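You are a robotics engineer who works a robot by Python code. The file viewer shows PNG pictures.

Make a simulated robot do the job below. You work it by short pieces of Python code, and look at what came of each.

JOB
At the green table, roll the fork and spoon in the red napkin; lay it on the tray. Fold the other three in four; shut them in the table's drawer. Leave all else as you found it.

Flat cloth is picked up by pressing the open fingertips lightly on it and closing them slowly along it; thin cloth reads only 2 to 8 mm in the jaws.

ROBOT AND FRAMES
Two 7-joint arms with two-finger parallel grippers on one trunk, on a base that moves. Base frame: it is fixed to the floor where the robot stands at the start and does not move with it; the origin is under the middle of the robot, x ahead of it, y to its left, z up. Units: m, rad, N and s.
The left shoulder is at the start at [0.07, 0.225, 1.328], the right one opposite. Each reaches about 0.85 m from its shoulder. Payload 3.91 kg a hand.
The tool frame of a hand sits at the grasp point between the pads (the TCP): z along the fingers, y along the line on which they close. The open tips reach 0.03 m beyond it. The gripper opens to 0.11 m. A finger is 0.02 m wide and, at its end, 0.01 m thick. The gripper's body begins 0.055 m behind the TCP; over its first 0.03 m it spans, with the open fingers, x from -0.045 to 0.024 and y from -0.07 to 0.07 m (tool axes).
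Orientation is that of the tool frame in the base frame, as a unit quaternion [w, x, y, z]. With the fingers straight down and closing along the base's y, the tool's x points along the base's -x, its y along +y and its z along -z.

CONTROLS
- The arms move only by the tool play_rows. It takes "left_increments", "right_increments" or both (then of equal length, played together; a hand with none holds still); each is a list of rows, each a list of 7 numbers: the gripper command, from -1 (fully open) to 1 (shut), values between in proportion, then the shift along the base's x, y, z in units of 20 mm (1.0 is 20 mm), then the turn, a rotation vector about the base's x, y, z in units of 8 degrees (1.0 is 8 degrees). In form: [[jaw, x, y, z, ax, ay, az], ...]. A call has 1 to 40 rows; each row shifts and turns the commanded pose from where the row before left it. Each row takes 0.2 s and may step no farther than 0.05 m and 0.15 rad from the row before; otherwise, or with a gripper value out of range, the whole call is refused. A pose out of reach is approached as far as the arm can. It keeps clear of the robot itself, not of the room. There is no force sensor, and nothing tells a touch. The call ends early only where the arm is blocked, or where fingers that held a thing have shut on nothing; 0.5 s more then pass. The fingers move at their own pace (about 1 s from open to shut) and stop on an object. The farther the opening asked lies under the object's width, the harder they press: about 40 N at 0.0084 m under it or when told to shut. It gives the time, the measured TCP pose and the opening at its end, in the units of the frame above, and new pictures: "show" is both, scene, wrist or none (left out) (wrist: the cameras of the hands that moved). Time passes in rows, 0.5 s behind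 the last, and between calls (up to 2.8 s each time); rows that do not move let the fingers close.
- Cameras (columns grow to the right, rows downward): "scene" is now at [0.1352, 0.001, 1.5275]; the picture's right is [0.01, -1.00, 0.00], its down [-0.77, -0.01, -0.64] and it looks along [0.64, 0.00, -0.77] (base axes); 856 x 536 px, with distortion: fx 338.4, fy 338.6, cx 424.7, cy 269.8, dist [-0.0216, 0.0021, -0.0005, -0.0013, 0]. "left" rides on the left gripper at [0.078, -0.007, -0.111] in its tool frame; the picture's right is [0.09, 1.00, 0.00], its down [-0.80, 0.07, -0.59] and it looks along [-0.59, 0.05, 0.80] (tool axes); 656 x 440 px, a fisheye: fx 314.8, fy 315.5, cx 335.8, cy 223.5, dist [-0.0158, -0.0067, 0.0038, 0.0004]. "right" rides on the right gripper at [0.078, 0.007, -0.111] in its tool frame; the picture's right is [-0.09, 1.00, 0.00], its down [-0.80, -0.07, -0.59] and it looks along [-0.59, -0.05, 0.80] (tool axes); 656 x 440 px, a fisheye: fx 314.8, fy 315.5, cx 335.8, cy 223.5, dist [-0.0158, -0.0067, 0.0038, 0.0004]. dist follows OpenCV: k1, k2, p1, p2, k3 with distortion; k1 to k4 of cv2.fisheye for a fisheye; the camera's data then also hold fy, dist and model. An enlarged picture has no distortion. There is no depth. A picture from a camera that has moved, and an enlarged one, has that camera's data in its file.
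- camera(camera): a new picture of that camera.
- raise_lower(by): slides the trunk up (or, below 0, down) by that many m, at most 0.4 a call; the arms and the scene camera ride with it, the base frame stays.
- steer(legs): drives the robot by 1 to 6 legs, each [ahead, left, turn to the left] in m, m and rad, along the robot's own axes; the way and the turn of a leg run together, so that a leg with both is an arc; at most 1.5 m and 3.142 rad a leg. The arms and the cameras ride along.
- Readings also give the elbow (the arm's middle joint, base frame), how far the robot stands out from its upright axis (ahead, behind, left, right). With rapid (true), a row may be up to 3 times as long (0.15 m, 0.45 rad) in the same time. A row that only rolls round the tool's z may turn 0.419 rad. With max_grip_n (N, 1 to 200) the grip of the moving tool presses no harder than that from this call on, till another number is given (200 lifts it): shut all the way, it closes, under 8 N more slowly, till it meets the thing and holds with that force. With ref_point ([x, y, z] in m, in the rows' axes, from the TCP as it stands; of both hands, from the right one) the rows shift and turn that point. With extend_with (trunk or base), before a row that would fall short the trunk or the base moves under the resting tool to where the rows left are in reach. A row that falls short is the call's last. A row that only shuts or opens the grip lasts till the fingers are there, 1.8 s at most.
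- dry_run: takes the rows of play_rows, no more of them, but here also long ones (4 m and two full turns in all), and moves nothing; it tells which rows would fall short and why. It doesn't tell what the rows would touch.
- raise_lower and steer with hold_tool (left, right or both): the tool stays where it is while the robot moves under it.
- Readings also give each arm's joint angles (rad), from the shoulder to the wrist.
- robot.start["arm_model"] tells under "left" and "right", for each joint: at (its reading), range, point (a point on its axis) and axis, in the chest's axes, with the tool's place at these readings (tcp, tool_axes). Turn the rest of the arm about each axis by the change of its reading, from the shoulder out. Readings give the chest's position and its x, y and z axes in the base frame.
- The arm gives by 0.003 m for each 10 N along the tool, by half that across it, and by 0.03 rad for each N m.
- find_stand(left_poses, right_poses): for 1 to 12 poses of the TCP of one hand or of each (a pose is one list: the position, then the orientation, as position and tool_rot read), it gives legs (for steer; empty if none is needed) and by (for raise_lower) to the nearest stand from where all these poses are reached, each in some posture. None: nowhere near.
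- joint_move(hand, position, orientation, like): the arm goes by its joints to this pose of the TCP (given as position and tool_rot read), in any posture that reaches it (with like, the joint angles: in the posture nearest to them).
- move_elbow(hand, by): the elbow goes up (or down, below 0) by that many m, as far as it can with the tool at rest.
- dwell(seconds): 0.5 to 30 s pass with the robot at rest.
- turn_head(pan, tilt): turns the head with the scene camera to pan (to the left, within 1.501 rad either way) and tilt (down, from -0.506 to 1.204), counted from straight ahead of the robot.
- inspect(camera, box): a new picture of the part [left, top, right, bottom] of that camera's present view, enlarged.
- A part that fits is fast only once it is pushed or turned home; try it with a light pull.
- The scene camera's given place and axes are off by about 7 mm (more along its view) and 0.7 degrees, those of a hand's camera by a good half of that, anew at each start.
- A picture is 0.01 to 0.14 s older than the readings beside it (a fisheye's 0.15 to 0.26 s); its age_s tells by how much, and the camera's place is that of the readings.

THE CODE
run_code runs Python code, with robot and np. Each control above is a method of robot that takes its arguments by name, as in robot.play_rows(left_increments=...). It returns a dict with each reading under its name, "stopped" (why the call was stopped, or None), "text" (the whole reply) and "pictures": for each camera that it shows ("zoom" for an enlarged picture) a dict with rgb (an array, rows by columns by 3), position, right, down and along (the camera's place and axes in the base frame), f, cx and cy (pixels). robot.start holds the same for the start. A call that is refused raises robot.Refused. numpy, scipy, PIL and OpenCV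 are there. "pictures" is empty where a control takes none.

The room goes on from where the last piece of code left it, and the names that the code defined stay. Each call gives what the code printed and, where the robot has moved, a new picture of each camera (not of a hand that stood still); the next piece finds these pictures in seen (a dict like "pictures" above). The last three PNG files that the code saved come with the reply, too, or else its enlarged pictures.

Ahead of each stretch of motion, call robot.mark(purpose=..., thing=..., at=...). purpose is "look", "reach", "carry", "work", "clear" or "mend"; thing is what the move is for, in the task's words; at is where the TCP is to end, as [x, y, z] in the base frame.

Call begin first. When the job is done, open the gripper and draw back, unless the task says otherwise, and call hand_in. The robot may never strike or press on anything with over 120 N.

Request:
begin()

```text
The code runs in /workdir/runs/start0.
time_s: 0.0
left_position: [0.3832, 0.2232, 0.8311]
left_tool_rot: [-0.001, 0.0, 1.0, 0.0]
left_grip_width: 0.11
left_joint angles: [-0.23, -0.002, 0.005, 1.833, -0.045, -1.6, 0.04]
left_elbow: [0.021, 0.224, 1.031]
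right_position: [0.3636, -0.0906, 0.8864]
right_tool_rot: [-0.001, -0.001, 1.0, 0.0]
right_grip_width: 0.11
right_joint angles: [-0.157, 0.105, -0.466, 1.948, 0.122, -1.761, 0.354]
right_elbow: [0.041, -0.248, 1.029]
trunk travel left (down, up): [-0.823, 0.117]
robot x, y, heading: [0.0012, -0.003, 0.003]
stands out: [0.43, 0.26, 0.29, 0.31]
chest position: [0.0029, 0.0004, 1.3275]
chest axes: [[1.0, 0.0, -0.0022], [0.0, 1.0, -0.0003], [0.0022, 0.0003, 1.0]]
head pan, tilt: [0.007, 0.88]
at 0 s; pictures: scene, right, left
```

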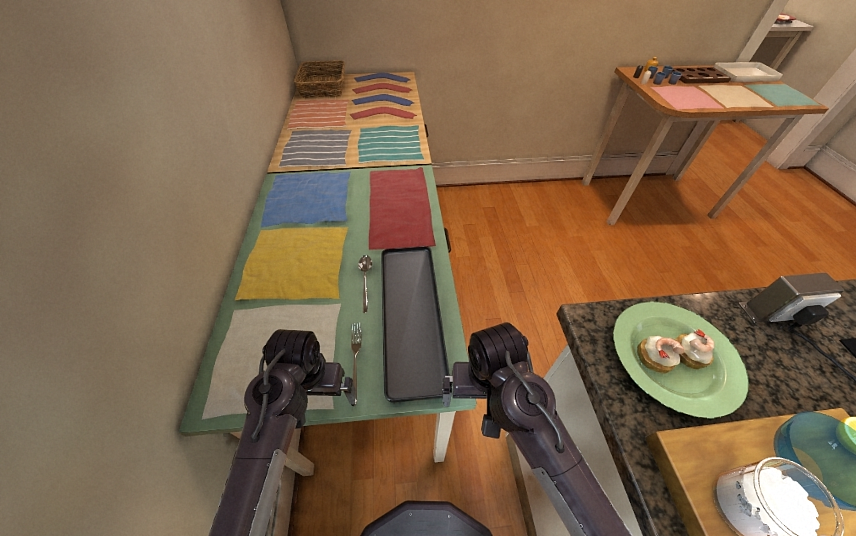

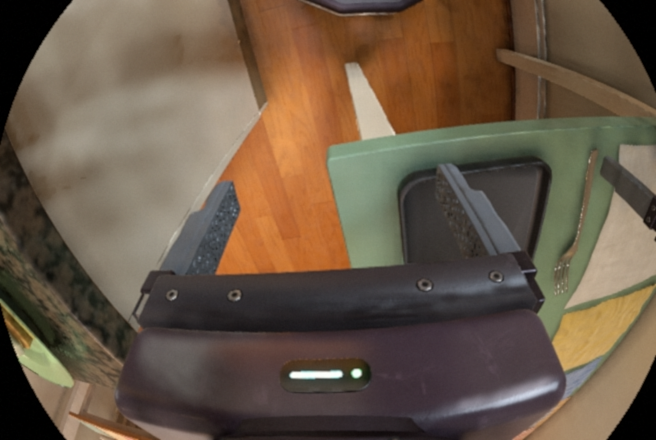

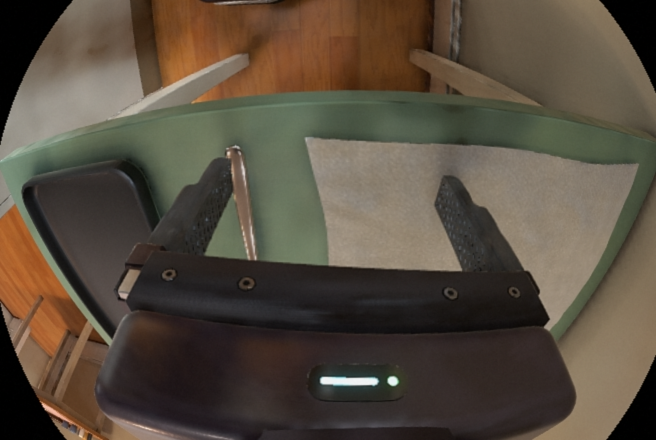

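```python
import pprint
s=robot.start
for k,v in s.items():
    if k=='pictures':
        for c,p in v.items():
            print(c,{a:(b if a!='rgb' else b.shape) for a,b in p.items()})
    else:
        print(k,v)
r=robot.inspect(camera='scene',box=[170,150,490,450])
print(r['text'])
print({a:(b if a!='rgb' else b.shape) for a,b in r['pictures']['zoom'].items()})
```

```text
stopped None
text time_s: 0.0
left_position: [0.3832, 0.2232, 0.8311]
left_tool_rot: [-0.001, 0.0, 1.0, 0.0]
left_grip_width: 0.11
left_joint angles: [-0.23, -0.002, 0.005, 1.833, -0.045, -1.6, 0.04]
left_elbow: [0.021, 0.224, 1.031]
right_position: [0.3636, -0.0906, 0.8864]
right_tool_rot: [-0.001, -0.001, 1.0, 0.0]
right_grip_width: 0.11
right_joint angles: [-0.157, 0.105, -0.466, 1.948, 0.122, -1.761, 0.354]
right_elbow: [0.041, -0.248, 1.029]
trunk travel left (down, up): [-0.823, 0.117]
robot x, y, heading: [0.0012, -0.003, 0.003]
stands out: [0.43, 0.26, 0.29, 0.31]
chest position: [0.0029, 0.0004, 1.3275]
chest axes: [[1.0, 0.0, -0.0022], [0.0, 1.0, -0.0003], [0.0022, 0.0003, 1.0]]
head pan, tilt: [0.007, 0.88]
time_s 0.0
left_position [0.3832, 0.2232, 0.8311]
left_tool_rot [-0.001, 0.0, 1.0, 0.0]
left_grip_width 0.11
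left_joint angles [-0.23, -0.002, 0.005, 1.833, -0.045, -1.6, 0.04]
left_elbow [0.021, 0.224, 1.031]
right_position [0.3636, -0.0906, 0.8864]
right_tool_rot [-0.001, -0.001, 1.0, 0.0]
right_grip_width 0.11
right_joint angles [-0.157, 0.105, -0.466, 1.948, 0.122, -1.761, 0.354]
right_elbow [0.041, -0.248, 1.029]
trunk travel left (down, up) [-0.823, 0.117]
robot x, y, heading [0.0012, -0.003, 0.003]
stands out [0.43, 0.26, 0.29, 0.31]
chest position [0.0029, 0.0004, 1.3275]
chest axes [[1.0, 0.0, -0.0022], [0.0, 1.0, -0.0003], [0.0022, 0.0003, 1.0]]
head pan, tilt [0.007, 0.88]
scene {'position': array([1.3520e-01, 1.0000e-03, 1.5275e+00]), 'right': array([ 7.4e-03, -1.0e+00,  3.0e-04]), 'down': array([-0.772 , -0.0059, -0.6355]), 'along': array([ 0.6355,  0.0045, -0.7721]), 'f': 338.4, 'cx': 424.7, 'cy': 269.8, 'fy': 338.6, 'dist': array([-0.0216,  0.0021, -0.0005, -0.0013,  0.    ]), 'model': 'radial', 'age_s': 0.032, 'rgb': (536, 856, 3)}
right {'position': array([ 0.2852, -0.0838,  0.9974]), 'right': array([ 8.650e-02,  9.963e-01, -6.000e-04]), 'down': array([ 0.8022, -0.0693,  0.5929]), 'along': array([ 0.5906, -0.0517, -0.8052]), 'f': 314.8, 'cx': 335.8, 'cy': 223.5, 'fy': 315.5, 'dist': array([-0.0158, -0.0067,  0.0038,  0.0004]), 'model': 'fisheye', 'age_s': 0.229, 'rgb': (440, 656, 3)}
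left {'position': array([0.3055, 0.2171, 0.9429]), 'right': array([-8.830e-02,  9.961e-01, -8.000e-04]), 'down': array([0.8018, 0.0714, 0.5934]), 'along': array([ 0.5911,  0.0518, -0.8049]), 'f': 314.8, 'cx': 335.8, 'cy': 223.5, 'fy': 315.5, 'dist': array([-0.0158, -0.0067,  0.0038,  0.0004]), 'model': 'fisheye', 'age_s': 0.223, 'rgb': (440, 656, 3)}
arm_model {'left': {'at': [-0.23091, -0.00244, 0.00524, 1.8326, -0.0459, -1.60064, 0.04049], 'range': [[-1.15192, 2.96706], [-0.40143, 2.56563], [-2.56563, 2.56563], [0.03491, 2.51327], [-1.46608, 1.46608], [-2.00713, 2.00713], [-3.00197, 3.00197]], 'point': [[0.0671, 0.1546, 0.0004], [0.0671, 0.2246, 0.0004], [0.0467, 0.2244, -0.0873], [0.0186, 0.2241, -0.2963], [0.3041, 0.2257, -0.3069], [0.379, 0.2227, -0.3044], [0.3791, 0.2227, -0.3594]], 'axis': [[0.0, -1.0, -0.0003], [0.974, 0.0001, -0.2267], [0.2267, 0.0021, 0.974], [0.0056, -1.0, 0.0009], [-0.033, 0.0007, 0.9995], [-0.0402, -0.9992, -0.0006], [-0.0032, -0.0005, 1.0]], 'slides': [False, False, False, False, False, False, False], 'tcp': [0.3796, 0.2228, -0.4944], 'tool_axes': [[-1.0, -0.0003, -0.0032], [-0.0003, 1.0, 0.0005], [0.0032, 0.0005, -1.0]]}, 'right': {'at': [-0.15708, 0.10524, -0.46635, 1.94726, 0.12217, -1.76051, 0.35517], 'range': [[-1.15192, 2.96706], [-0.40143, 2.56563], [-2.56563, 2.56563], [0.03491, 2.51327], [-1.46608, 1.46608], [-2.00713, 2.00713], [-3.00197, 3.00197]], 'point': [[0.0671, -0.1554, 0.0003], [0.0671, -0.2254, 0.0003], [0.0533, -0.2348, -0.0882], [0.0386, -0.2479, -0.2982], [0.2902, -0.117, -0.2637], [0.3592, -0.0913, -0.2494], [0.3594, -0.0913, -0.3044]], 'axis': [[0.0, -1.0, -0.0003], [-0.988, 0.0, 0.1542], [-0.1534, -0.1048, -0.9826], [0.4587, -0.8883, 0.0231], [0.1791, 0.0669, -0.9816], [0.3492, -0.937, -0.0002], [0.0025, 0.0011, -1.0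]], 'slides': [False, False, False, False, False, False, False], 'tcp': [0.3597, -0.0911, -0.4394], 'tool_axes': [[-1.0, -0.0016, -0.0025], [-0.0016, 1.0, 0.0011], [0.0025, 0.0011, -1.0]]}}
1.76 times; it has an f, cx and cy of its own
{'position': array([1.3520e-01, 1.0000e-03, 1.5275e+00]), 'right': array([ 7.4e-03, -1.0e+00,  3.0e-04]), 'down': array([-0.772 , -0.0059, -0.6355]), 'along': array([ 0.6355,  0.0045, -0.7721]), 'f': 597.0, 'cx': 597.7, 'cy': 213.4, 'age_s': 0.032, 'rgb': (537, 856, 3)}
at 0 s; pictures: 002_zoom.png
```

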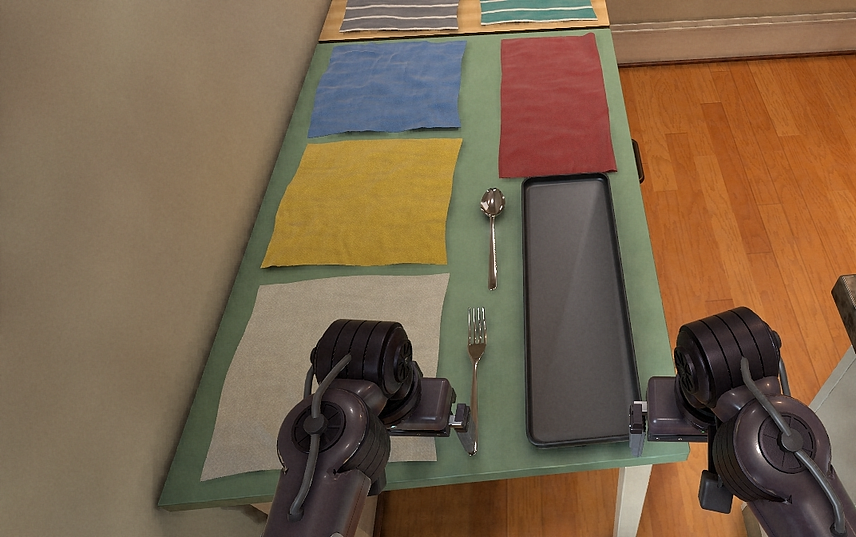

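```python
import cv2, numpy as np
from PIL import Image
from scipy.spatial.transform import Rotation as Rot
np.set_printoptions(precision=4,suppress=True,linewidth=150)
def KD(p):
    K=np.array([[p['f'],0,p['cx']],[0,p.get('fy',p['f']),p['cy']],[0,0,1.]])
    return K,p.get('dist',None),p.get('model',None)
def ray(p,u,v):
    K,D,m=KD(p)
    pt=np.array([[[u,v]]],float)
    if D is None: xy=np.array([(u-K[0,2])/K[0,0],(v-K[1,2])/K[1,1]])
    elif m=='fisheye': xy=cv2.fisheye.undistortPoints(pt,K,np.array(D,float).reshape(4,1))[0,0]
    else: xy=cv2.undistortPoints(pt,K,np.array(D,float))[0,0]
    d=xy[0]*np.array(p['right'])+xy[1]*np.array(p['down'])+np.array(p['along'])
    return np.array(p['position']),d/np.linalg.norm(d)
def onz(p,u,v,z):
    o,d=ray(p,u,v); return o+d*(z-o[2])/d[2]
def proj(p,P):
    P=np.atleast_2d(np.array(P,float))-np.array(p['position'])
    c=np.stack([P@np.array(p['right']),P@np.array(p['down']),P@np.array(p['along'])],1)
    K,D,m=KD(p)
    if D is None: return np.stack([K[0,0]*c[:,0]/c[:,2]+K[0,2],K[1,1]*c[:,1]/c[:,2]+K[1,2]],1)
    if m=='fisheye':
        r=np.hypot(c[:,0],c[:,1])+1e-12; th=np.arctan2(r,c[:,2])
        td=th*(1+D[0]*th**2+D[1]*th**4+D[2]*th**6+D[3]*th**8)
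        return np.stack([K[0,0]*td*c[:,0]/r+K[0,2],K[1,1]*td*c[:,1]/r+K[1,2]],1)
    x=c[:,0]/c[:,2]; y=c[:,1]/c[:,2]; r2=x*x+y*y
    k1,k2,p1,p2,k3=D; f=1+k1*r2+k2*r2**2+k3*r2**3
    xd=x*f+2*p1*x*y+p2*(r2+2*x*x); yd=y*f+p1*(r2+2*y*y)+2*p2*x*y
    return np.stack([K[0,0]*xd+K[0,2],K[1,1]*yd+K[1,2]],1)
def tri(*obs):
    A=np.zeros((3,3));b=np.zeros(3);rs=[]
    for p,u,v in obs:
        o,d=ray(p,u,v);M=np.eye(3)-np.outer(d,d);A+=M;b+=M@o;rs.append((o,M))
    X=np.linalg.solve(A,b)
    return X,[round(float(np.linalg.norm(M@(X-o))),4) for o,M in rs]
def save(a,n): Image.fromarray(np.asarray(a).astype(np.uint8)).save(n)
def crop(p,box,sc,n):
    a=p['rgb'][box[1]:box[3],box[0]:box[2]]
    save(cv2.resize(a,None,fx=sc,fy=sc,interpolation=cv2.INTER_CUBIC),n)
S0=robot.start['pictures']
sc,L,R=S0['scene'],S0['left'],S0['right']
print('fork end',tri((sc,354,404),(L,233,147),(R,595,150)))
print('napkin corner',tri((sc,333,408),(L,305,138),(R,620,145)))
print('napkin corner2',tri((sc,202,418),(L,638,164)))
print('table corner',tri((sc,476,402),(R,329,155)))
for z in (0.75,):
  for n,(u,v) in dict(tl=(180,432),tr=(476,402),fr=(432,166),fl=(268,173),cc=(560,305)).items(): print(n,onz(sc,u,v,z))
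print(onz(sc,560,305,0.9),onz(sc,856,279,0.9),onz(sc,660,536,0.9))
```

```text
fork end (array([0.3785, 0.1598, 0.7743]), [0.0044, 0.0022, 0.0033])
napkin corner (array([0.3708, 0.2035, 0.7728]), [0.0044, 0.0017, 0.0034])
napkin corner2 (array([0.3413, 0.4757, 0.7777]), [0.0009, 0.0009])
table corner (array([ 0.3567, -0.0967,  0.8414]), [0.0041, 0.0041])
tl [0.3183 0.5288 0.75  ]
tr [ 0.3893 -0.1134  0.75  ]
fr [ 1.3112 -0.0198  0.75  ]
fl [1.2606 0.622  0.75  ]
cc [ 0.6524 -0.3682  0.75  ]
[ 0.5526 -0.297   0.9   ] [ 0.6298 -1.0461  0.9   ] [ 0.1439 -0.3482  0.9   ]
at 0 s; pictures: none, as the robot has not moved
```

```python
robot.mark(purpose='look',thing='way round the counter to the drawer side of the green table',at=[0.3636,-0.0906,0.8864])
r=robot.turn_head(pan=-1.35,tilt=0.7)
H1=r['pictures']['scene']; print(r['text'])
print({a:b for a,b in H1.items() if a!='rgb'})
```

```text
time_s: 1.9
left_position: [0.3831, 0.2234, 0.8314]
left_tool_rot: [-0.001, 0.0, 1.0, 0.0]
left_grip_width: 0.11
left_joint angles: [-0.23, -0.003, 0.007, 1.833, -0.045, -1.602, 0.04]
left_elbow: [0.021, 0.224, 1.031]
right_position: [0.3637, -0.0908, 0.8863]
right_tool_rot: [-0.002, -0.001, 1.0, 0.0]
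right_grip_width: 0.11
right_joint angles: [-0.157, 0.105, -0.466, 1.946, 0.122, -1.761, 0.354]
right_elbow: [0.041, -0.247, 1.029]
trunk travel left (down, up): [-0.823, 0.117]
robot x, y, heading: [0.0012, -0.003, 0.003]
stands out: [0.43, 0.26, 0.29, 0.31]
chest position: [0.0029, 0.0003, 1.3275]
chest axes: [[1.0, 0.0, -0.0021], [0.0, 1.0, -0.0002], [0.0021, 0.0002, 1.0]]
head pan, tilt: [-1.347, 0.698]
{'position': array([ 0.0735, -0.0887,  1.5434]), 'right': array([-0.9753, -0.2208,  0.0022]), 'down': array([-0.1436,  0.6269, -0.7658]), 'along': array([ 0.1677, -0.7472, -0.6431]), 'f': 338.4, 'cx': 424.7, 'cy': 269.8, 'fy': 338.6, 'dist': array([-0.0216,  0.0021, -0.0005, -0.0013,  0.    ]), 'model': 'radial', 'age_s': 0.037}
at 2 s; pictures: scene
```

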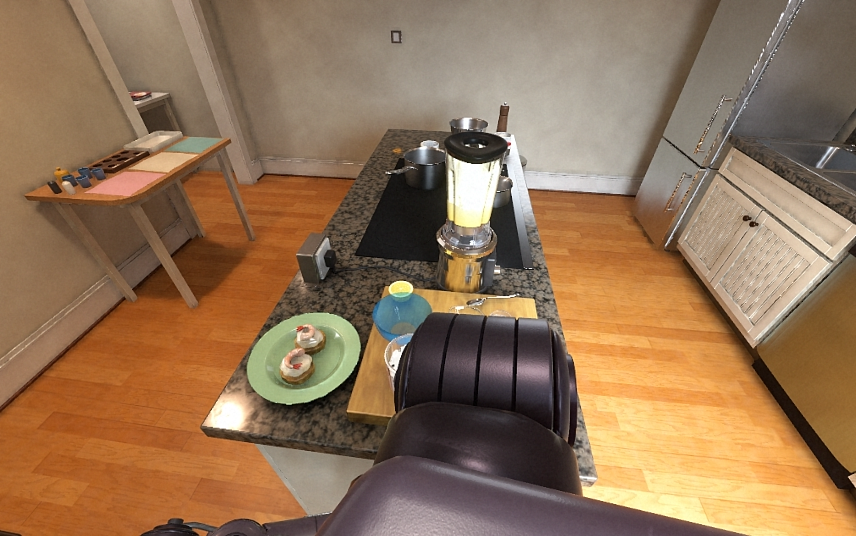

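```python
print('corner',tri((sc,558,308),(H1,201,428)))
for zz in (0.9,):
  for n,(u,v) in dict(c1=(201,428),c2=(597,478),c3=(388,129),c4=(514,134)).items(): print(n,onz(H1,u,v,zz))
for n,(u,v) in dict(wall1=(263,173),wall2=(350,178),wall3=(530,187),wall4=(634,195),fr1=(633,215),fr2=(661,250),cab1=(678,254),cab2=(755,365),cab3=(856,490),leg1=(192,306),leg2=(252,240),leg3=(134,300),leg4=(203,236),w0=(0,408),w1=(190,238),door=(246,184)).items(): print(n,onz(H1,u,v,0))
for n,(u,v) in dict(t1=(120,203),t2=(230,139),t3=(26,196)).items(): print(n,onz(H1,u,v,0.77))
for n,(u,v) in dict(w1=(438,186),w2=(582,179),leg=(612,224),leg2=(712,217),leg3=(586,184),gl=(439,461)).items(): print(n,onz(sc,u,v,0))
print(tri((sc,827,108),(H1,230,139)),tri((sc,615,69),(H1,26,196)))
```

```text
corner (array([ 0.5059, -0.2628,  0.9619]), [0.0014, 0.0014])
c1 [ 0.5537 -0.2822  0.9   ]
c2 [-0.1718 -0.3585  0.9   ]
c3 [ 0.7359 -2.0445  0.9   ]
c4 [ 0.0091 -2.1286  0.9   ]
wall1 [ 2.5361 -3.0765  0.    ]
wall2 [ 1.5693 -3.1661  0.    ]
wall3 [-0.2727 -3.3831  0.    ]
wall4 [-1.2718 -3.4486  0.    ]
fr1 [-1.1685 -3.0368  0.    ]
fr2 [-1.2564 -2.5222  0.    ]
cab1 [-1.3707 -2.4963  0.    ]
cab2 [-1.4493 -1.4987  0.    ]
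cab3 [-1.5624 -0.9068  0.    ]
leg1 [ 1.8302 -1.2058  0.    ]
leg2 [ 1.8933 -1.934   0.    ]
leg3 [ 2.2393 -1.1651  0.    ]
leg4 [ 2.3171 -1.8952  0.    ]
w0 [ 2.2501 -0.4038  0.    ]
w1 [ 2.4001 -1.8474  0.    ]
door [ 2.553  -2.8016  0.    ]
t1 [ 1.7811 -1.1431  0.77  ]
t2 [ 1.8349 -2.0166  0.77  ]
t3 [ 2.3119 -1.0986  0.77  ]
w1 [ 2.1906 -0.0822  0.    ]
w2 [ 2.2909 -1.1755  0.    ]
leg [ 1.7951 -1.232   0.    ]
leg2 [ 1.8741 -1.9555  0.    ]
leg3 [ 2.2291 -1.1875  0.    ]
gl [ 0.3999 -0.0554  0.    ]
(array([ 1.6997, -1.8686,  0.8293]), [0.0, 0.0]) (array([ 2.1187, -1.0114,  0.8322]), [0.0044, 0.0044])
at 2 s; pictures: none, as the robot has not moved
```

```python
robot.mark(purpose='look',thing='floor behind the robot',at=[0.3636,-0.0906,0.8864])
r=robot.turn_head(pan=-1.5,tilt=1.1)
H2=r['pictures']['scene']
print({a:b for a,b in H2.items() if a!='rgb'})
im=H2['rgb'].copy()
for x in np.arange(-1.6,0.01,0.2):
    for y in np.arange(-1.0,0.61,0.2):
        u,v=proj(H2,[x,y,0])[0]
        if 0<u<856 and 0<v<536:
            cv2.circle(im,(int(u),int(v)),2,(0,0,255),-1); cv2.putText(im,'%.1f,%.1f'%(x,y),(int(u)-20,int(v)-4),0,0.28,(0,0,0),1)
save(im,'behind.png')
```

```text
{'position': array([ 0.0581, -0.0663,  1.5112]), 'right': array([-0.9974, -0.0723,  0.0022]), 'down': array([-0.0655,  0.8891, -0.453 ]), 'along': array([ 0.0309, -0.452 , -0.8915]), 'f': 338.4, 'cx': 424.7, 'cy': 269.8, 'fy': 338.6, 'dist': array([-0.0216,  0.0021, -0.0005, -0.0013,  0.    ]), 'model': 'radial', 'age_s': 0.044}
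at 3 s; pictures: scene, behind.png
```

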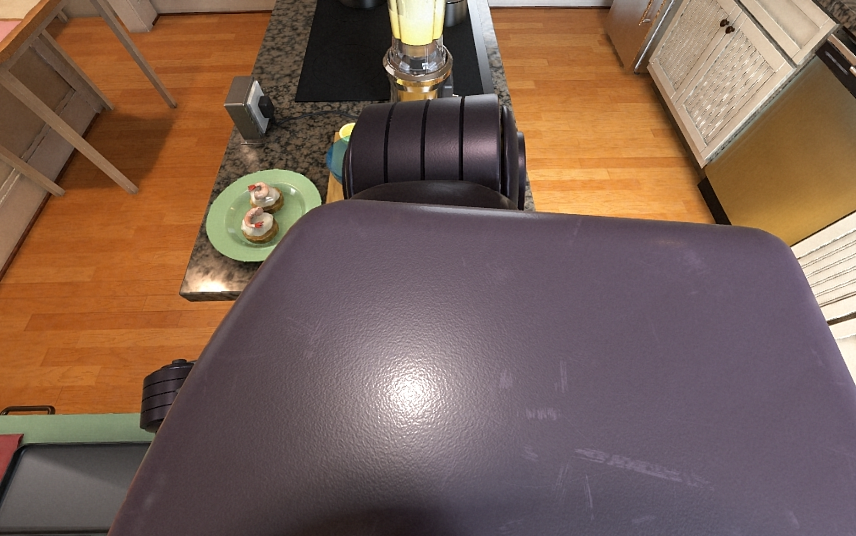

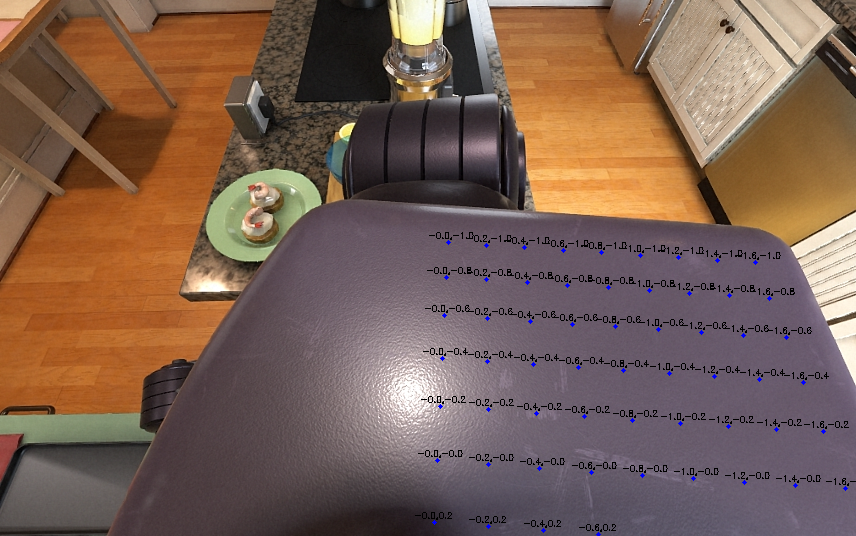

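```python
def brief(r):
    print('t',r.get('time_s'),'stopped',r.get('stopped'),'base',r.get('robot x, y, heading'),'out',r.get('stands out'))
    for h in ('left','right'):
        print(' ',h,r[h+'_position'],r[h+'_tool_rot'],'w',r[h+'_grip_width'],'q',r[h+'_joint angles'],'elb',r[h+'_elbow'])
robot.mark(purpose='reach',thing='drawer side of the green table',at=[0.95,-0.1,0.9])
robot.turn_head(pan=-1.3,tilt=0.55)
r=robot.steer(legs=[[-0.92,-0.04,0]])
brief(r); H3=r['pictures']['scene']
```

```text
t 12.9 stopped stopped in leg 1: the robot was blocked (the scanner: something stands in an arm's way); the commanded pose is now the measured one base [-0.6676, -0.0272, -0.002] out [0.43, 0.26, 0.29, 0.31]
  left [-0.282, 0.1947, 0.831] [-0.001, 0.0, 1.0, 0.0] w 0.11 q [-0.23, -0.003, 0.005, 1.833, -0.045, -1.602, 0.04] elb [-0.644, 0.196, 1.031]
  right [-0.3014, -0.1193, 0.8864] [-0.002, -0.001, 1.0, 0.0] w 0.11 q [-0.157, 0.105, -0.466, 1.946, 0.122, -1.761, 0.354] elb [-0.624, -0.276, 1.029]
at 13 s; pictures: scene, right, left
```

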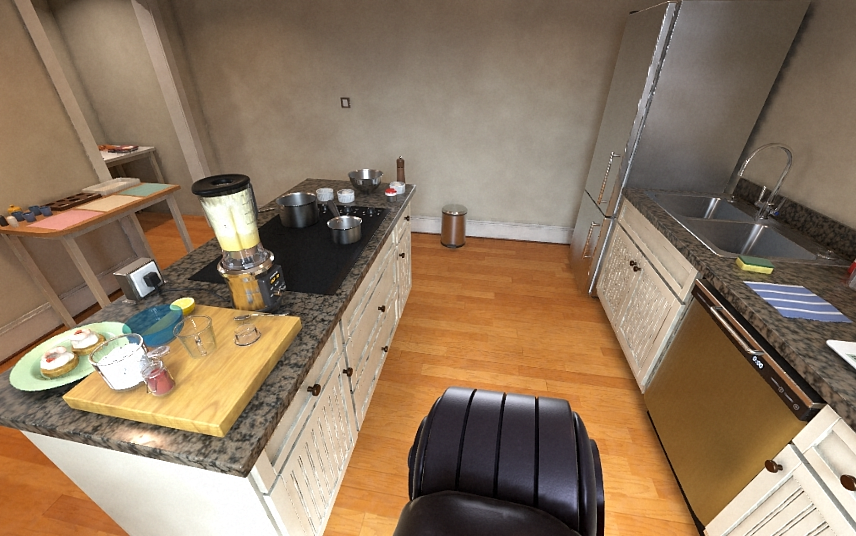

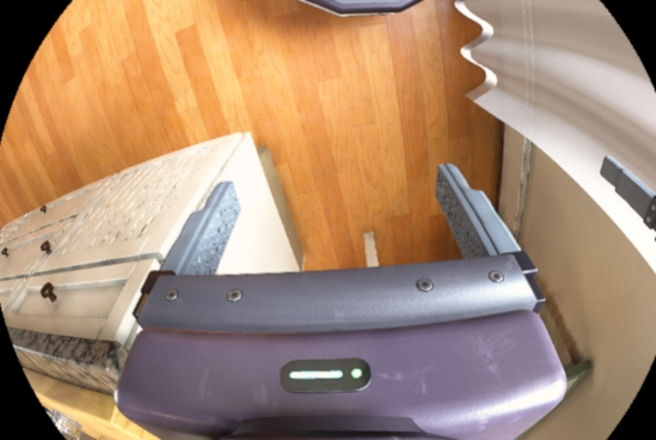

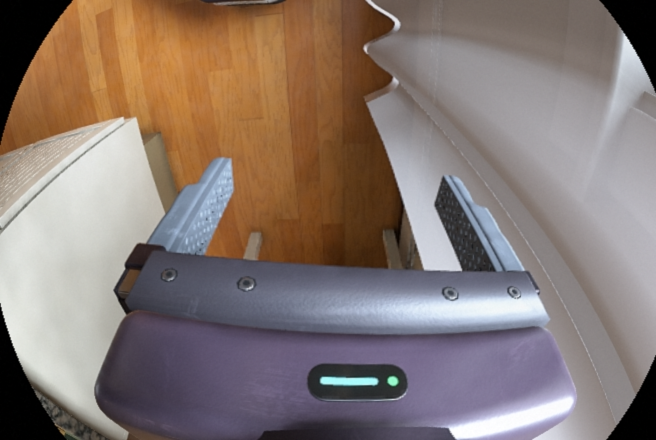

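```python
A0=0.1
def uv(P,a=None):
    a=A0 if a is None else a
    P=np.array(P,float); c,s=np.cos(a),np.sin(a)
    return np.array([c*P[0]+s*P[1],-s*P[0]+c*P[1]]+list(P[2:]))
Lp,Rp=seen['left'],seen['right']
X,e=tri((Lp,365,97),(Rp,466,96));print('curtain',X,uv(X),e)
X,e=tri((Lp,364,47),(Rp,462,50));print('curtain',X,uv(X),e)
X,e=tri((H3,415,186),(H1,514,134));print('isl far',X,uv(X),e)
X,e=tri((H3,306,179),(H1,388,129));print('isl far2',X,uv(X),e)
X,e=tri((H3,243,468),(H1,597,476));print('isl near',X,uv(X),e)
for n,(u,v) in dict(bin=(453,248),binl=(440,243),binr=(466,244),wall=(500,239),wall2=(570,245),fr=(570,262),fr2=(592,296),dw=(646,408),dw2=(700,530)).items(): print(n,uv(onz(H3,u,v,0)))
for n,(u,v) in dict(cnt=(623,192),cnt2=(700,270),cnt3=(856,425)).items(): print(n,uv(onz(H3,u,v,0.92)))
```

```text
curtain [-0.148   0.2918  0.0254] [-0.1182  0.3051  0.0254] [0.004, 0.004]
curtain [-0.3007  0.2713  0.0293] [-0.2721  0.3     0.0293] [0.0019, 0.0019]
isl far [ 0.0108 -2.0645  0.9148] [-0.1954 -2.0553  0.9148] [0.0052, 0.0052]
isl far2 [ 0.7165 -1.9872  0.9186] [ 0.5145 -2.0488  0.9186] [0.0003, 0.0003]
isl near [-0.1684 -0.358   0.9103] [-0.2033 -0.3394  0.9103] [0.0005, 0.0005]
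bin [-0.376  -3.0085  0.    ]
binl [-0.2361 -3.093   0.    ]
binr [-0.4962 -3.1166  0.    ]
wall [-0.8358 -3.291   0.    ]
wall2 [-1.5299 -3.2777  0.    ]
fr [-1.4641 -2.9225  0.    ]
fr2 [-1.534 -2.397  0.   ]
dw [-1.5728 -1.3748  0.    ]
dw2 [-1.5787 -0.8082 -0.    ]
cnt [-1.4185 -2.1381  0.92  ]
cnt2 [-1.4154 -1.2551  0.92  ]
cnt3 [-1.4258 -0.6235  0.92  ]
at 13 s; pictures: none, as the robot has not moved
```

```python
def R2(a): return np.array([[np.cos(a),-np.sin(a)],[np.sin(a),np.cos(a)]])
def xy(U,a=None):
    a=A0 if a is None else a
    U=np.array(U,float); return np.array(list(R2(a)@U[:2])+list(U[2:]))
def legs_to(cur,targets):
    # targets in room coords (u,v,phi)
    out=[];p=np.array(cur[:2]);h=cur[2]
    for u,v,ph in targets:
        q=xy([u,v]);h2=ph+A0;th=(h2-h+np.pi)%(2*np.pi)-np.pi
        d=R2(-(h+th/2))@(q-p)/np.sinc(th/2/np.pi)
        out.append([round(float(d[0]),4),round(float(d[1]),4),round(float(th),4)]);p=q;h=h2
    return out
cur=r['robot x, y, heading']
lg=legs_to(cur,[(-0.85,-0.2,-0.1),(-0.87,-1.35,0),(-0.87,-2.53,0)]);print(lg)
r=robot.steer(legs=lg);brief(r);print(uv(r['robot x, y, heading'][:2]))
H4=r['pictures']['scene']
```

```text
[[-0.1579, -0.2568, 0.002], [0.0375, -1.15, 0.1], [0.0, -1.18, 0.0]]
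t 26.6 stopped None base [-0.6024, -2.5922, 0.107] out [0.43, 0.26, 0.29, 0.31]
  left [-0.2457, -2.3282, 0.8309] [-0.001, -0.053, 0.999, 0.0] w 0.11 q [-0.23, -0.002, 0.005, 1.833, -0.045, -1.602, 0.04] elb [-0.606, -2.366, 1.031]
  right [-0.2319, -2.6424, 0.8864] [-0.002, -0.054, 0.999, 0.0] w 0.11 q [-0.157, 0.105, -0.466, 1.946, 0.122, -1.761, 0.354] elb [-0.536, -2.833, 1.029]
[-0.8582 -2.5191]
at 27 s; pictures: scene, right, left
```

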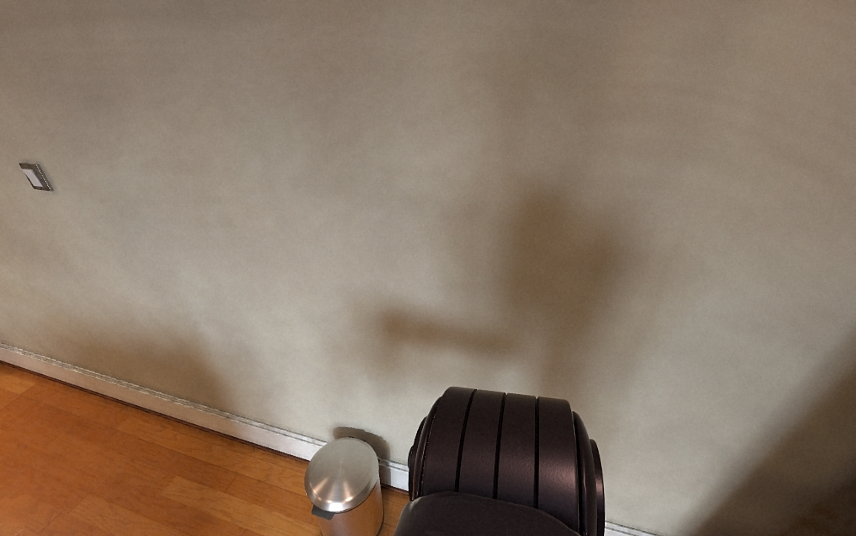

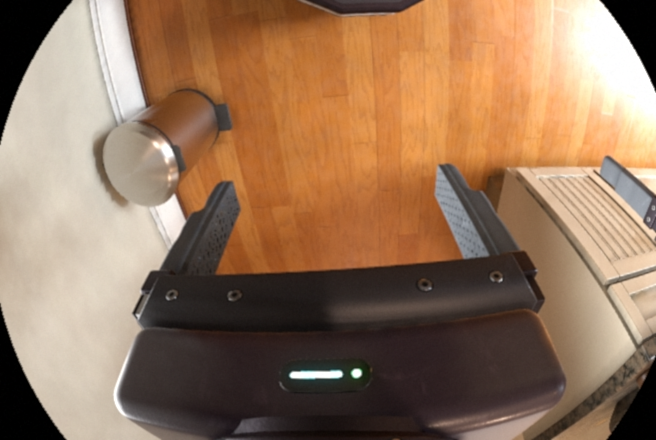

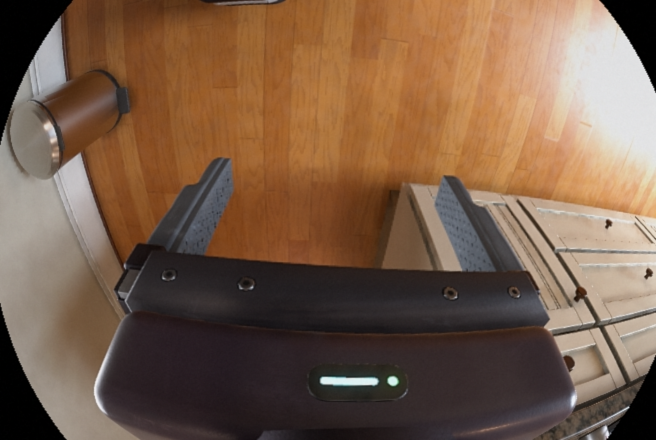

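```python
Lp,Rp=seen['left'],seen['right']
X,e=tri((Lp,130,100),(Rp,231,117));print('pedal',uv(X),e)
X,e=tri((Lp,403,183),(Rp,508,168));print('isl',uv(X),e)
r=robot.turn_head(pan=0.2,tilt=0.75)
H5=r['pictures']['scene']
```

```text
pedal [-0.3331 -2.9535  0.0571] [0.0049, 0.0049]
isl [-0.1317 -2.0608  0.1422] [0.0023, 0.0023]
at 29 s; pictures: scene
```

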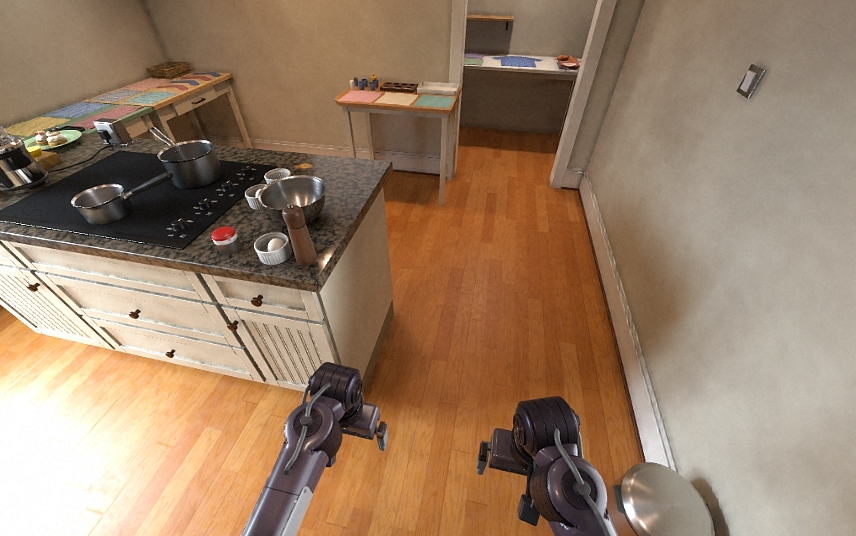

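```python
cur=r['robot x, y, heading']
lg=legs_to(cur,[(0.55,-2.55,0),(1.04,-2.06,np.pi/2),(1.02,-0.95,np.pi/2)]);print(lg)
r=robot.steer(legs=lg);brief(r);print(uv(r['robot x, y, heading'][:2]))
H6=r['pictures']['scene']
```

```text
[[1.4081, -0.0357, -0.007], [0.7697, -0.0, 1.5708], [1.11, 0.02, 0.0]]
t 47.6 stopped None base [1.1467, -0.86, 1.662] out [0.43, 0.26, 0.29, 0.31]
  left [0.8933, -0.4972, 0.831] [0.001, 0.738, -0.675, 0.001] w 0.11 q [-0.232, -0.003, 0.005, 1.834, -0.045, -1.602, 0.04] elb [0.924, -0.859, 1.031]
  right [1.2077, -0.4889, 0.8863] [0.001, 0.738, -0.675, 0.001] w 0.11 q [-0.159, 0.106, -0.466, 1.95, 0.122, -1.761, 0.356] elb [1.393, -0.797, 1.029]
[ 1.0551 -0.9702]
at 48 s; pictures: scene, right, left
```

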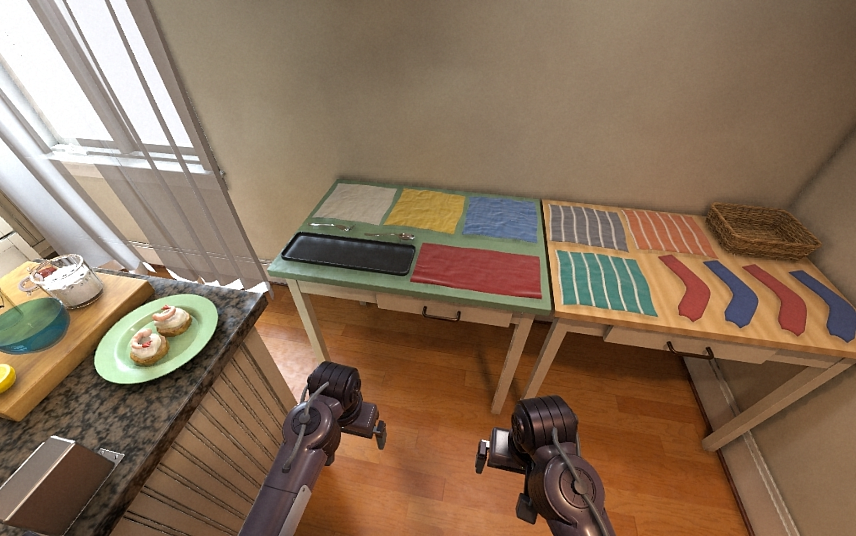

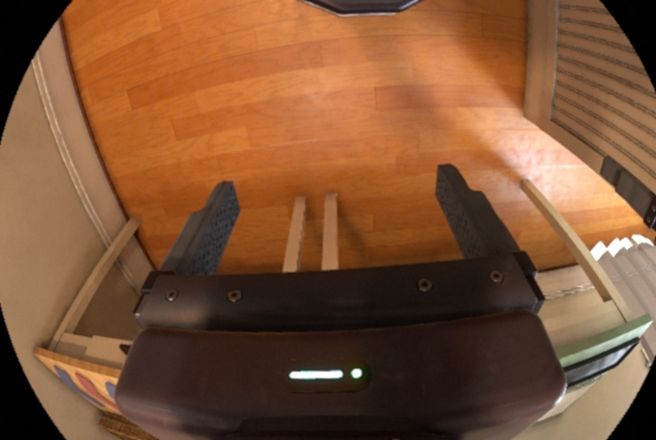

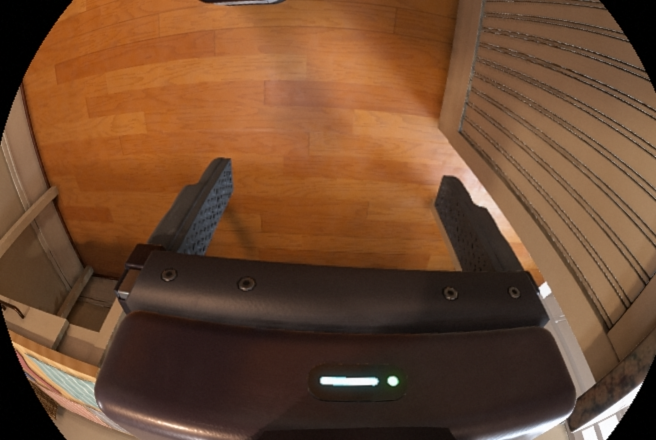

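```python
Z1=robot.inspect(camera='scene',box=[260,165,560,352])['pictures']['zoom']
Z2=robot.inspect(camera='scene',box=[360,235,560,345])['pictures']['zoom']
Z3=robot.inspect(camera='scene',box=[280,195,430,288])['pictures']['zoom']
def topview(p,z,u0,u1,v0,v1,ppm,name=None,grid=0.05):
    W=int((u1-u0)*ppm);H=int((v1-v0)*ppm)
    uu,vv=np.meshgrid(u0+(np.arange(W))/ppm,v1-(np.arange(H))/ppm)
    P=np.stack([uu.ravel(),vv.ravel()],1)@R2(A0).T
    P=np.c_[P,np.full(len(P),z)]
    q=proj(p,P).astype(np.float32)
    im=cv2.remap(p['rgb'],q[:,0].reshape(H,W),q[:,1].reshape(H,W),cv2.INTER_CUBIC)
    if grid:
        ov=im.copy()
        for u in np.arange(np.ceil(u0/grid)*grid,u1,grid):
            x=int(round((u-u0)*ppm));cv2.line(ov,(x,0),(x,H),(255,255,255),1)
        for v in np.arange(np.ceil(v0/grid)*grid,v1,grid):
            y=int(round((v1-v)*ppm));cv2.line(ov,(0,y),(W,y),(255,255,255),1)
        im=cv2.addWeighted(ov,0.25,im,0.75,0)
        for u in np.arange(np.ceil(u0/grid)*grid,u1,grid):
            cv2.putText(im,'%.2f'%u,(int((u-u0)*ppm)-14,10),0,0.35,(0,255,255),1)
        for v in np.arange(np.ceil(v0/grid)*grid,v1,grid):
            cv2.putText(im,'%.2f'%v,(0,int((v1-v)*ppm)+4),0,0.35,(0,255,255),1)
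    if name: save(im,name)
    return im
print(tri((sc,476,402),(H6,268,270)),tri((sc,432,166),(H6,552,310)),tri((sc,180,432),(H6,339,179)),tri((sc,268,173),(H6,540,199)))
```

```text
(array([ 0.3869, -0.1012,  0.7775]), [0.0105, 0.0105]) (array([ 1.2868, -0.0131,  0.7762]), [0.0104, 0.0104]) (array([0.3218, 0.5299, 0.7659]), [0.0115, 0.0115]) (array([1.2275, 0.6052, 0.7785]), [0.0053, 0.0053])
at 48 s; pictures: 016_zoom.png, 017_zoom.png, 018_zoom.png
```

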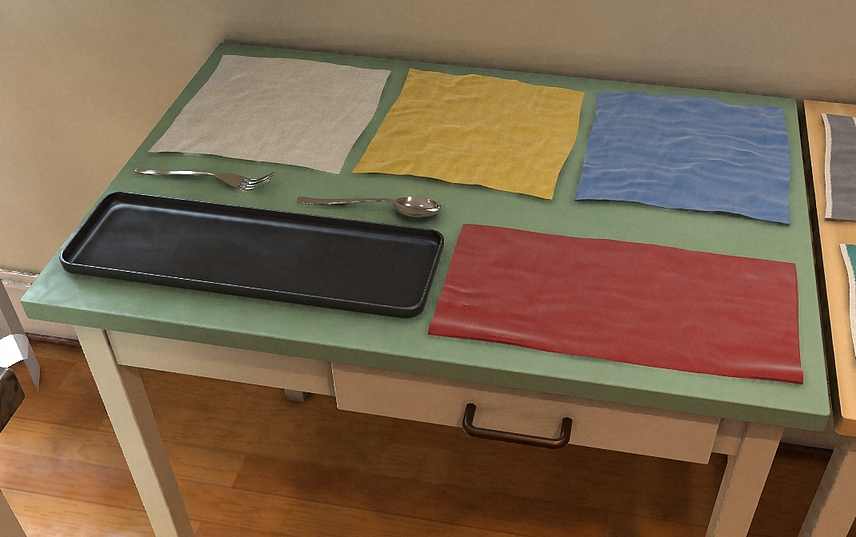

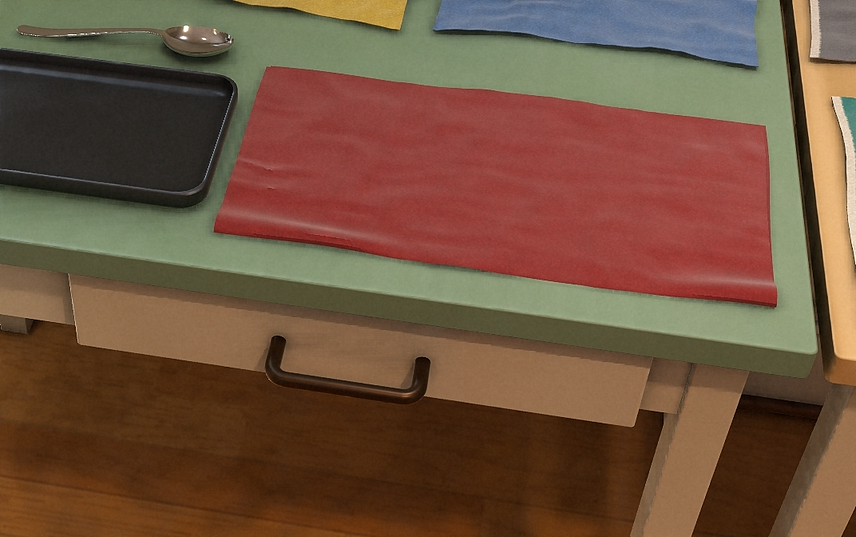

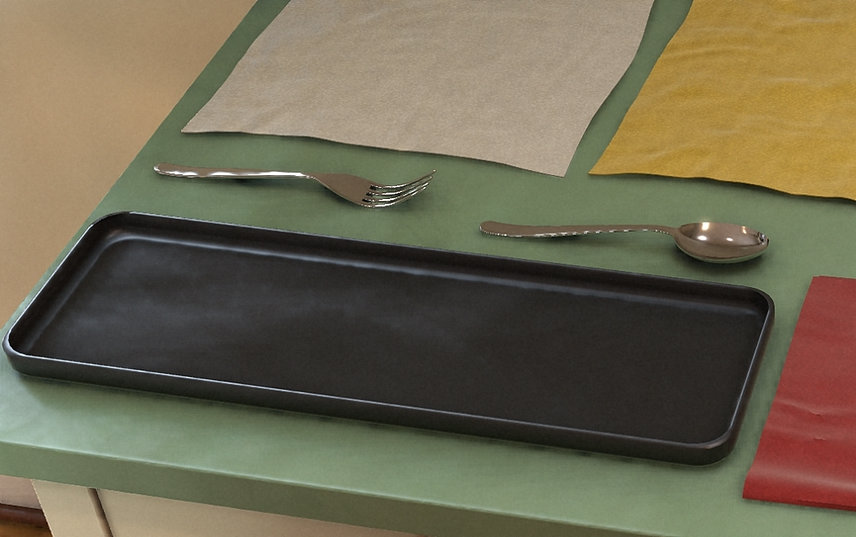

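```python
ZT=0.775
topview(Z1,ZT,0.33,1.33,-0.2,0.55,1100,'top1.png')
topview(sc,ZT,0.33,1.33,-0.2,0.55,1100,'top0.png')
Z4=robot.inspect(camera='scene',box=[480,250,560,305])['pictures']['zoom']
save(Z4['rgb'],'z4.png')
```

```text
at 48 s; pictures: top1.png, top0.png, z4.png
```

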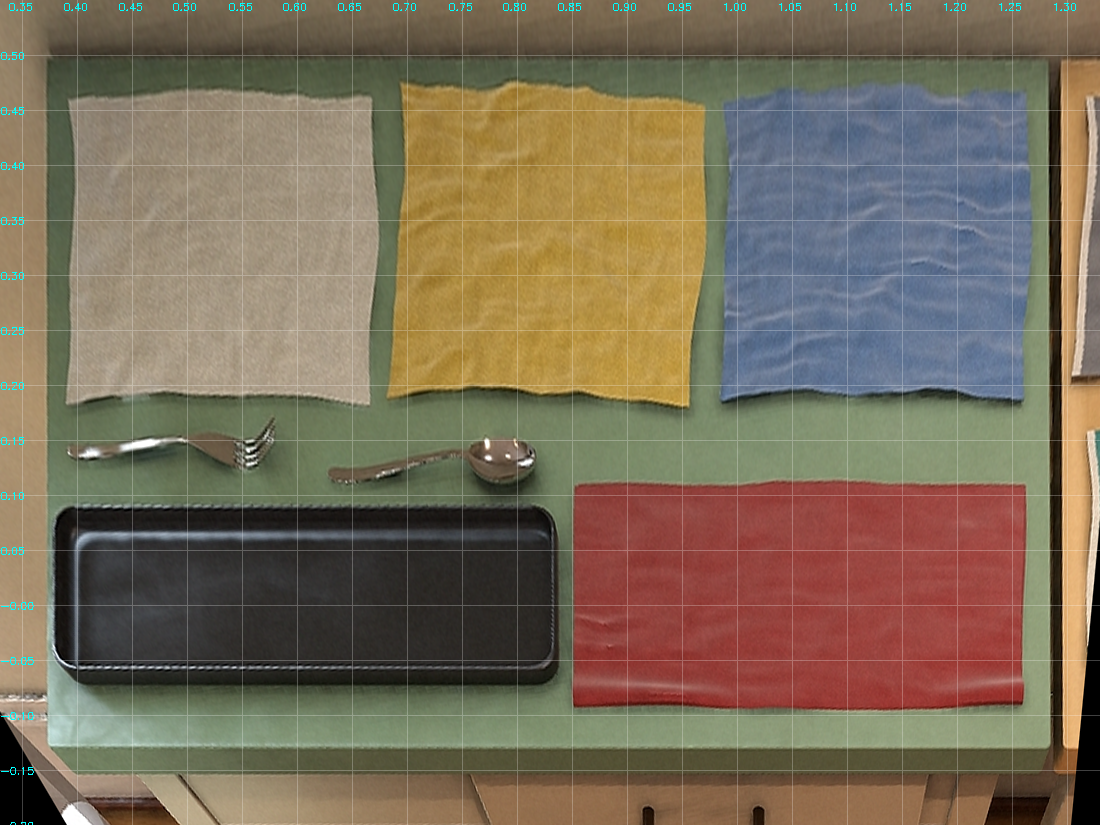

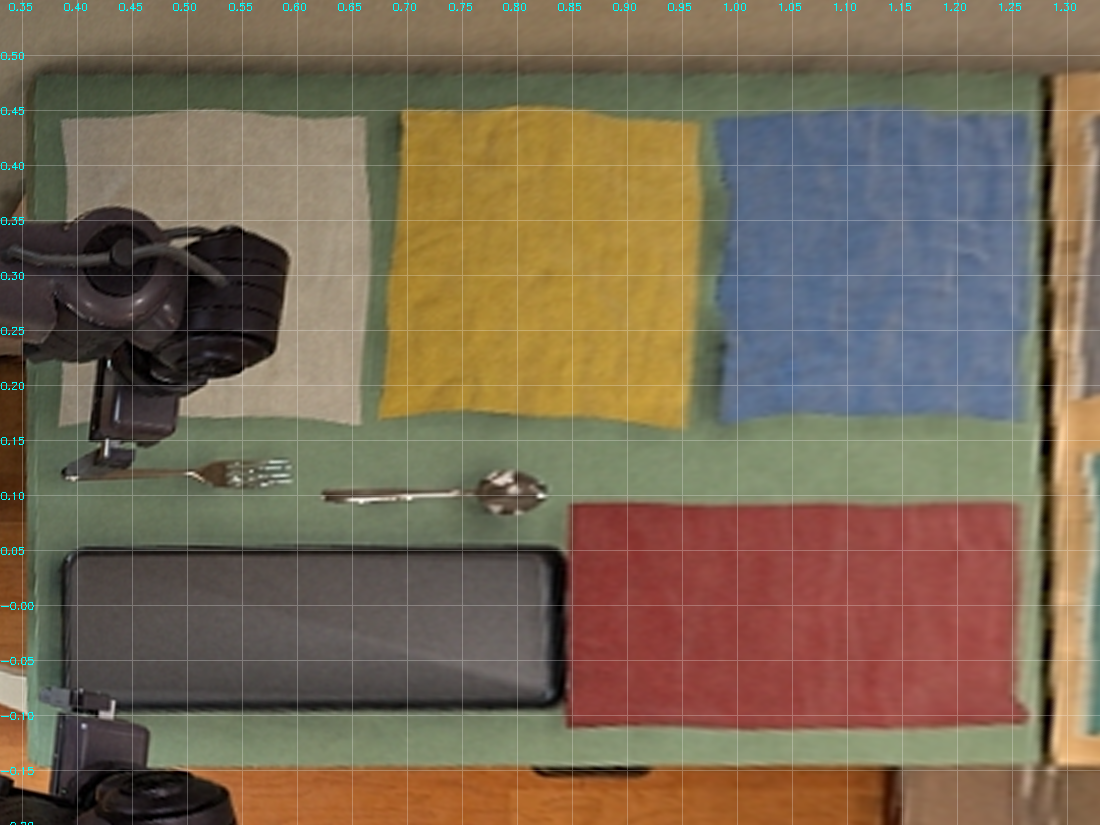

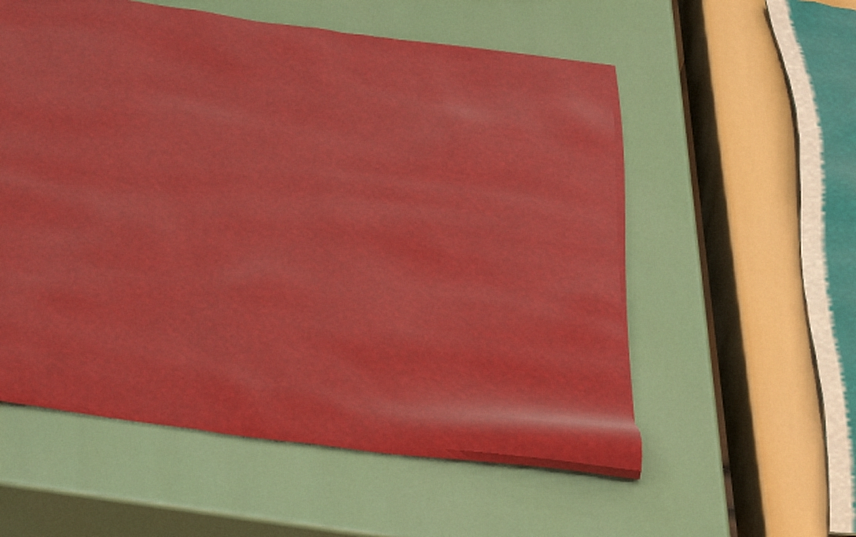

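```python
from scipy.optimize import least_squares
AM=robot.start['arm_model']
def fk(h,q,full=False):
    m=AM[h];R=np.eye(3);t=np.zeros(3);pts=[]
    for i in range(7):
        a=np.array(m['axis'][i]);a=a/np.linalg.norm(a);p=np.array(m['point'][i])
        pts.append(R@p+t)
        Ri=Rot.from_rotvec(a*(q[i]-m['at'][i])).as_matrix()
        t=R@(p-Ri@p)+t;R=R@Ri
    P=R@np.array(m['tcp'])+t;Rt=R@np.array(m['tool_axes']).T
    return (P,Rt,np.array(pts)) if full else (P,Rt)
def Rz(a): return Rot.from_euler('z',a).as_matrix()
def Rx(a): return Rot.from_euler('x',a).as_matrix()
def Ry(a): return Rot.from_euler('y',a).as_matrix()
D0=np.diag([-1.,1,-1])
# tool orientation in room axes: yaw 0 -> camera side (tool x) towards -u, closing along v
def ori(yaw=0,tu=0,tv=0):
    # tu: turn about +u in degrees (+ : fingertips point away from robot, +v); tv: turn about +v (+ : fingertips point to -u)
    return Rx(np.radians(tu))@Ry(np.radians(tv))@Rz(np.radians(yaw))@D0
def ik(h,P,Rm,stand,zc=1.3275,q0=None,tries=4):
    c=np.array([stand[0],stand[1],zc]);Rb=Rz(np.pi/2+(stand[2] if len(stand)>2 else 0))
    Pc=Rb.T@(np.array(P)-c);Rc=Rb.T@Rm
    rg=np.array(AM[h]['range']);lo=rg[:,0]+0.04;hi=rg[:,1]-0.04
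    qn=np.array([0.3,0.3,0,1.3,0,-1.2,0]) if q0 is None else np.clip(np.array(q0),lo+1e-3,hi-1e-3)
    def f(q):
        p,R=fk(h,q);return np.r_[(p-Pc)*10,Rot.from_matrix(R@Rc.T).as_rotvec()*2,0.01*(q-qn)]
    best=None;rs=np.random.RandomState(0)
    for k in range(tries):
        s=least_squares(f,np.clip(qn+(rs.randn(7)*0.6 if k else 0),lo+1e-3,hi-1e-3),bounds=(lo,hi),max_nfev=60)
        e=np.linalg.norm(s.fun[:6])
        if best is None or e<best[0]-1e-3: best=(e,s.x)
        if e<0.01: break
    e,q=best;pts=fk(h,q,True)[2]
    return round(e,3),q.round(2),(Rb@pts[3]+c).round(2)
for stand,zc in (((0.9,-0.42),1.3275),((0.95,-0.42),1.28),((1.0,-0.45),1.3275)):
    print(stand,zc)
    for n,h,P,Rm in [('fork','left',(0.49,0.13,0.805),ori(0)),('spoon','right',(0.745,0.11,0.805),ori(180)),
      ('L+50','left',(0.97,-0.08,0.81),ori(0,50)),('R+50','right',(1.14,-0.08,0.81),ori(180,50)),
      ('L-50','left',(0.97,0.08,0.81),ori(0,-50)),('R-50','right',(1.14,0.08,0.81),ori(180,-50)),
      ('Ltray','left',(0.53,0,0.81),ori(0)),('Rtray','right',(0.70,0,0.81),ori(180))]:
        print('  ',n,*ik(h,P,Rm,stand,zc))
```

```text
(0.9, -0.42) 1.3275
   fork 0.0 [ 0.6   0.4   0.06  0.66 -0.87 -1.18 -1.03] [ 0.56 -0.18  1.11]
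   spoon 0.349 [ 0.73 -0.36 -0.71  0.49 -0.51 -1.09 -0.33] [ 1.01 -0.16  1.13]
   L+50 0.0 [-0.06 -0.   -1.32  1.35  1.17 -0.57 -1.32] [ 0.69 -0.36  1.03]
   R+50 0.0 [-0.52  0.78 -0.66  1.89  0.58 -0.4  -0.96] [ 1.33 -0.45  1.13]
   L-50 0.74 [ 0.93 -0.36  0.13  0.07 -0.18 -1.61 -1.01] [ 0.78 -0.12  1.18]
   R-50 0.292 [ 0.91  0.02 -0.    0.12 -0.   -1.81 -1.59] [ 1.13 -0.1   1.16]
   Ltray 0.0 [ 0.12  0.25  0.39  1.32 -1.38 -1.38 -0.62] [ 0.59 -0.3   1.04]
   Rtray 0.215 [ 0.53 -0.36 -0.88  0.76 -0.6  -1.23 -0.06] [ 1.  -0.2  1.1]
(0.95, -0.42) 1.28
   fork 0.0 [ 0.64  0.46  0.19  0.67 -0.99 -1.29 -1.05] [ 0.59 -0.18  1.08]
   spoon 0.538 [ 0.76 -0.36 -0.8   0.61 -0.69 -1.08 -0.07] [ 1.06 -0.15  1.09]
   L+50 0.0 [-0.19  0.13 -1.18  1.69  1.17 -0.55 -1.55] [ 0.71 -0.4   0.98]
   R+50 0.0 [-0.51  0.72 -0.73  2.05  0.71 -0.53 -1.15] [ 1.36 -0.45  1.07]
   L-50 0.419 [ 0.97 -0.35  0.1   0.12 -0.   -1.8  -1.2 ] [ 0.83 -0.11  1.14]
   R-50 0.11 [ 0.96 -0.05  0.02  0.12 -0.   -1.92 -1.51] [ 1.16 -0.1   1.13]
   Ltray 0.0 [ 0.18  0.02  0.74  1.5  -0.95 -1.7  -1.36] [ 0.71 -0.28  0.99]
   Rtray 0.481 [ 0.57 -0.36 -0.95  0.88 -0.74 -1.21  0.16] [ 1.05 -0.19  1.06]
(1.0, -0.45) 1.3275
   fork 0.106 [ 0.92  0.42  0.3   0.12 -0.   -1.07 -2.07] [ 0.65 -0.16  1.18]
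   spoon 1.033 [ 0.75 -0.36 -0.94  0.55 -0.53 -0.85 -0.1 ] [ 1.1  -0.19  1.14]
   L+50 0.0 [-0.11  0.28 -1.14  1.61  0.98 -0.58 -1.28] [ 0.71 -0.41  1.04]
   R+50 0.0 [-0.27  0.55 -0.91  1.8   0.75 -0.53 -1.14] [ 1.37 -0.44  1.07]
   L-50 0.66 [ 0.93 -0.27  0.06  0.12 -0.   -1.7  -1.3 ] [ 0.85 -0.14  1.17]
   R-50 0.51 [ 0.93 -0.12  0.03  0.12 -0.   -1.76 -1.45] [ 1.19 -0.13  1.17]
   Ltray 0.0 [ 0.3   0.61  0.1   0.96 -1.28 -1.   -0.66] [ 0.6  -0.29  1.1 ]
   Rtray 0.909 [ 0.62 -0.36 -1.1   0.75 -0.58 -0.94  0.13] [ 1.1  -0.22  1.11]
at 48 s; pictures: none, as the robot has not moved
```

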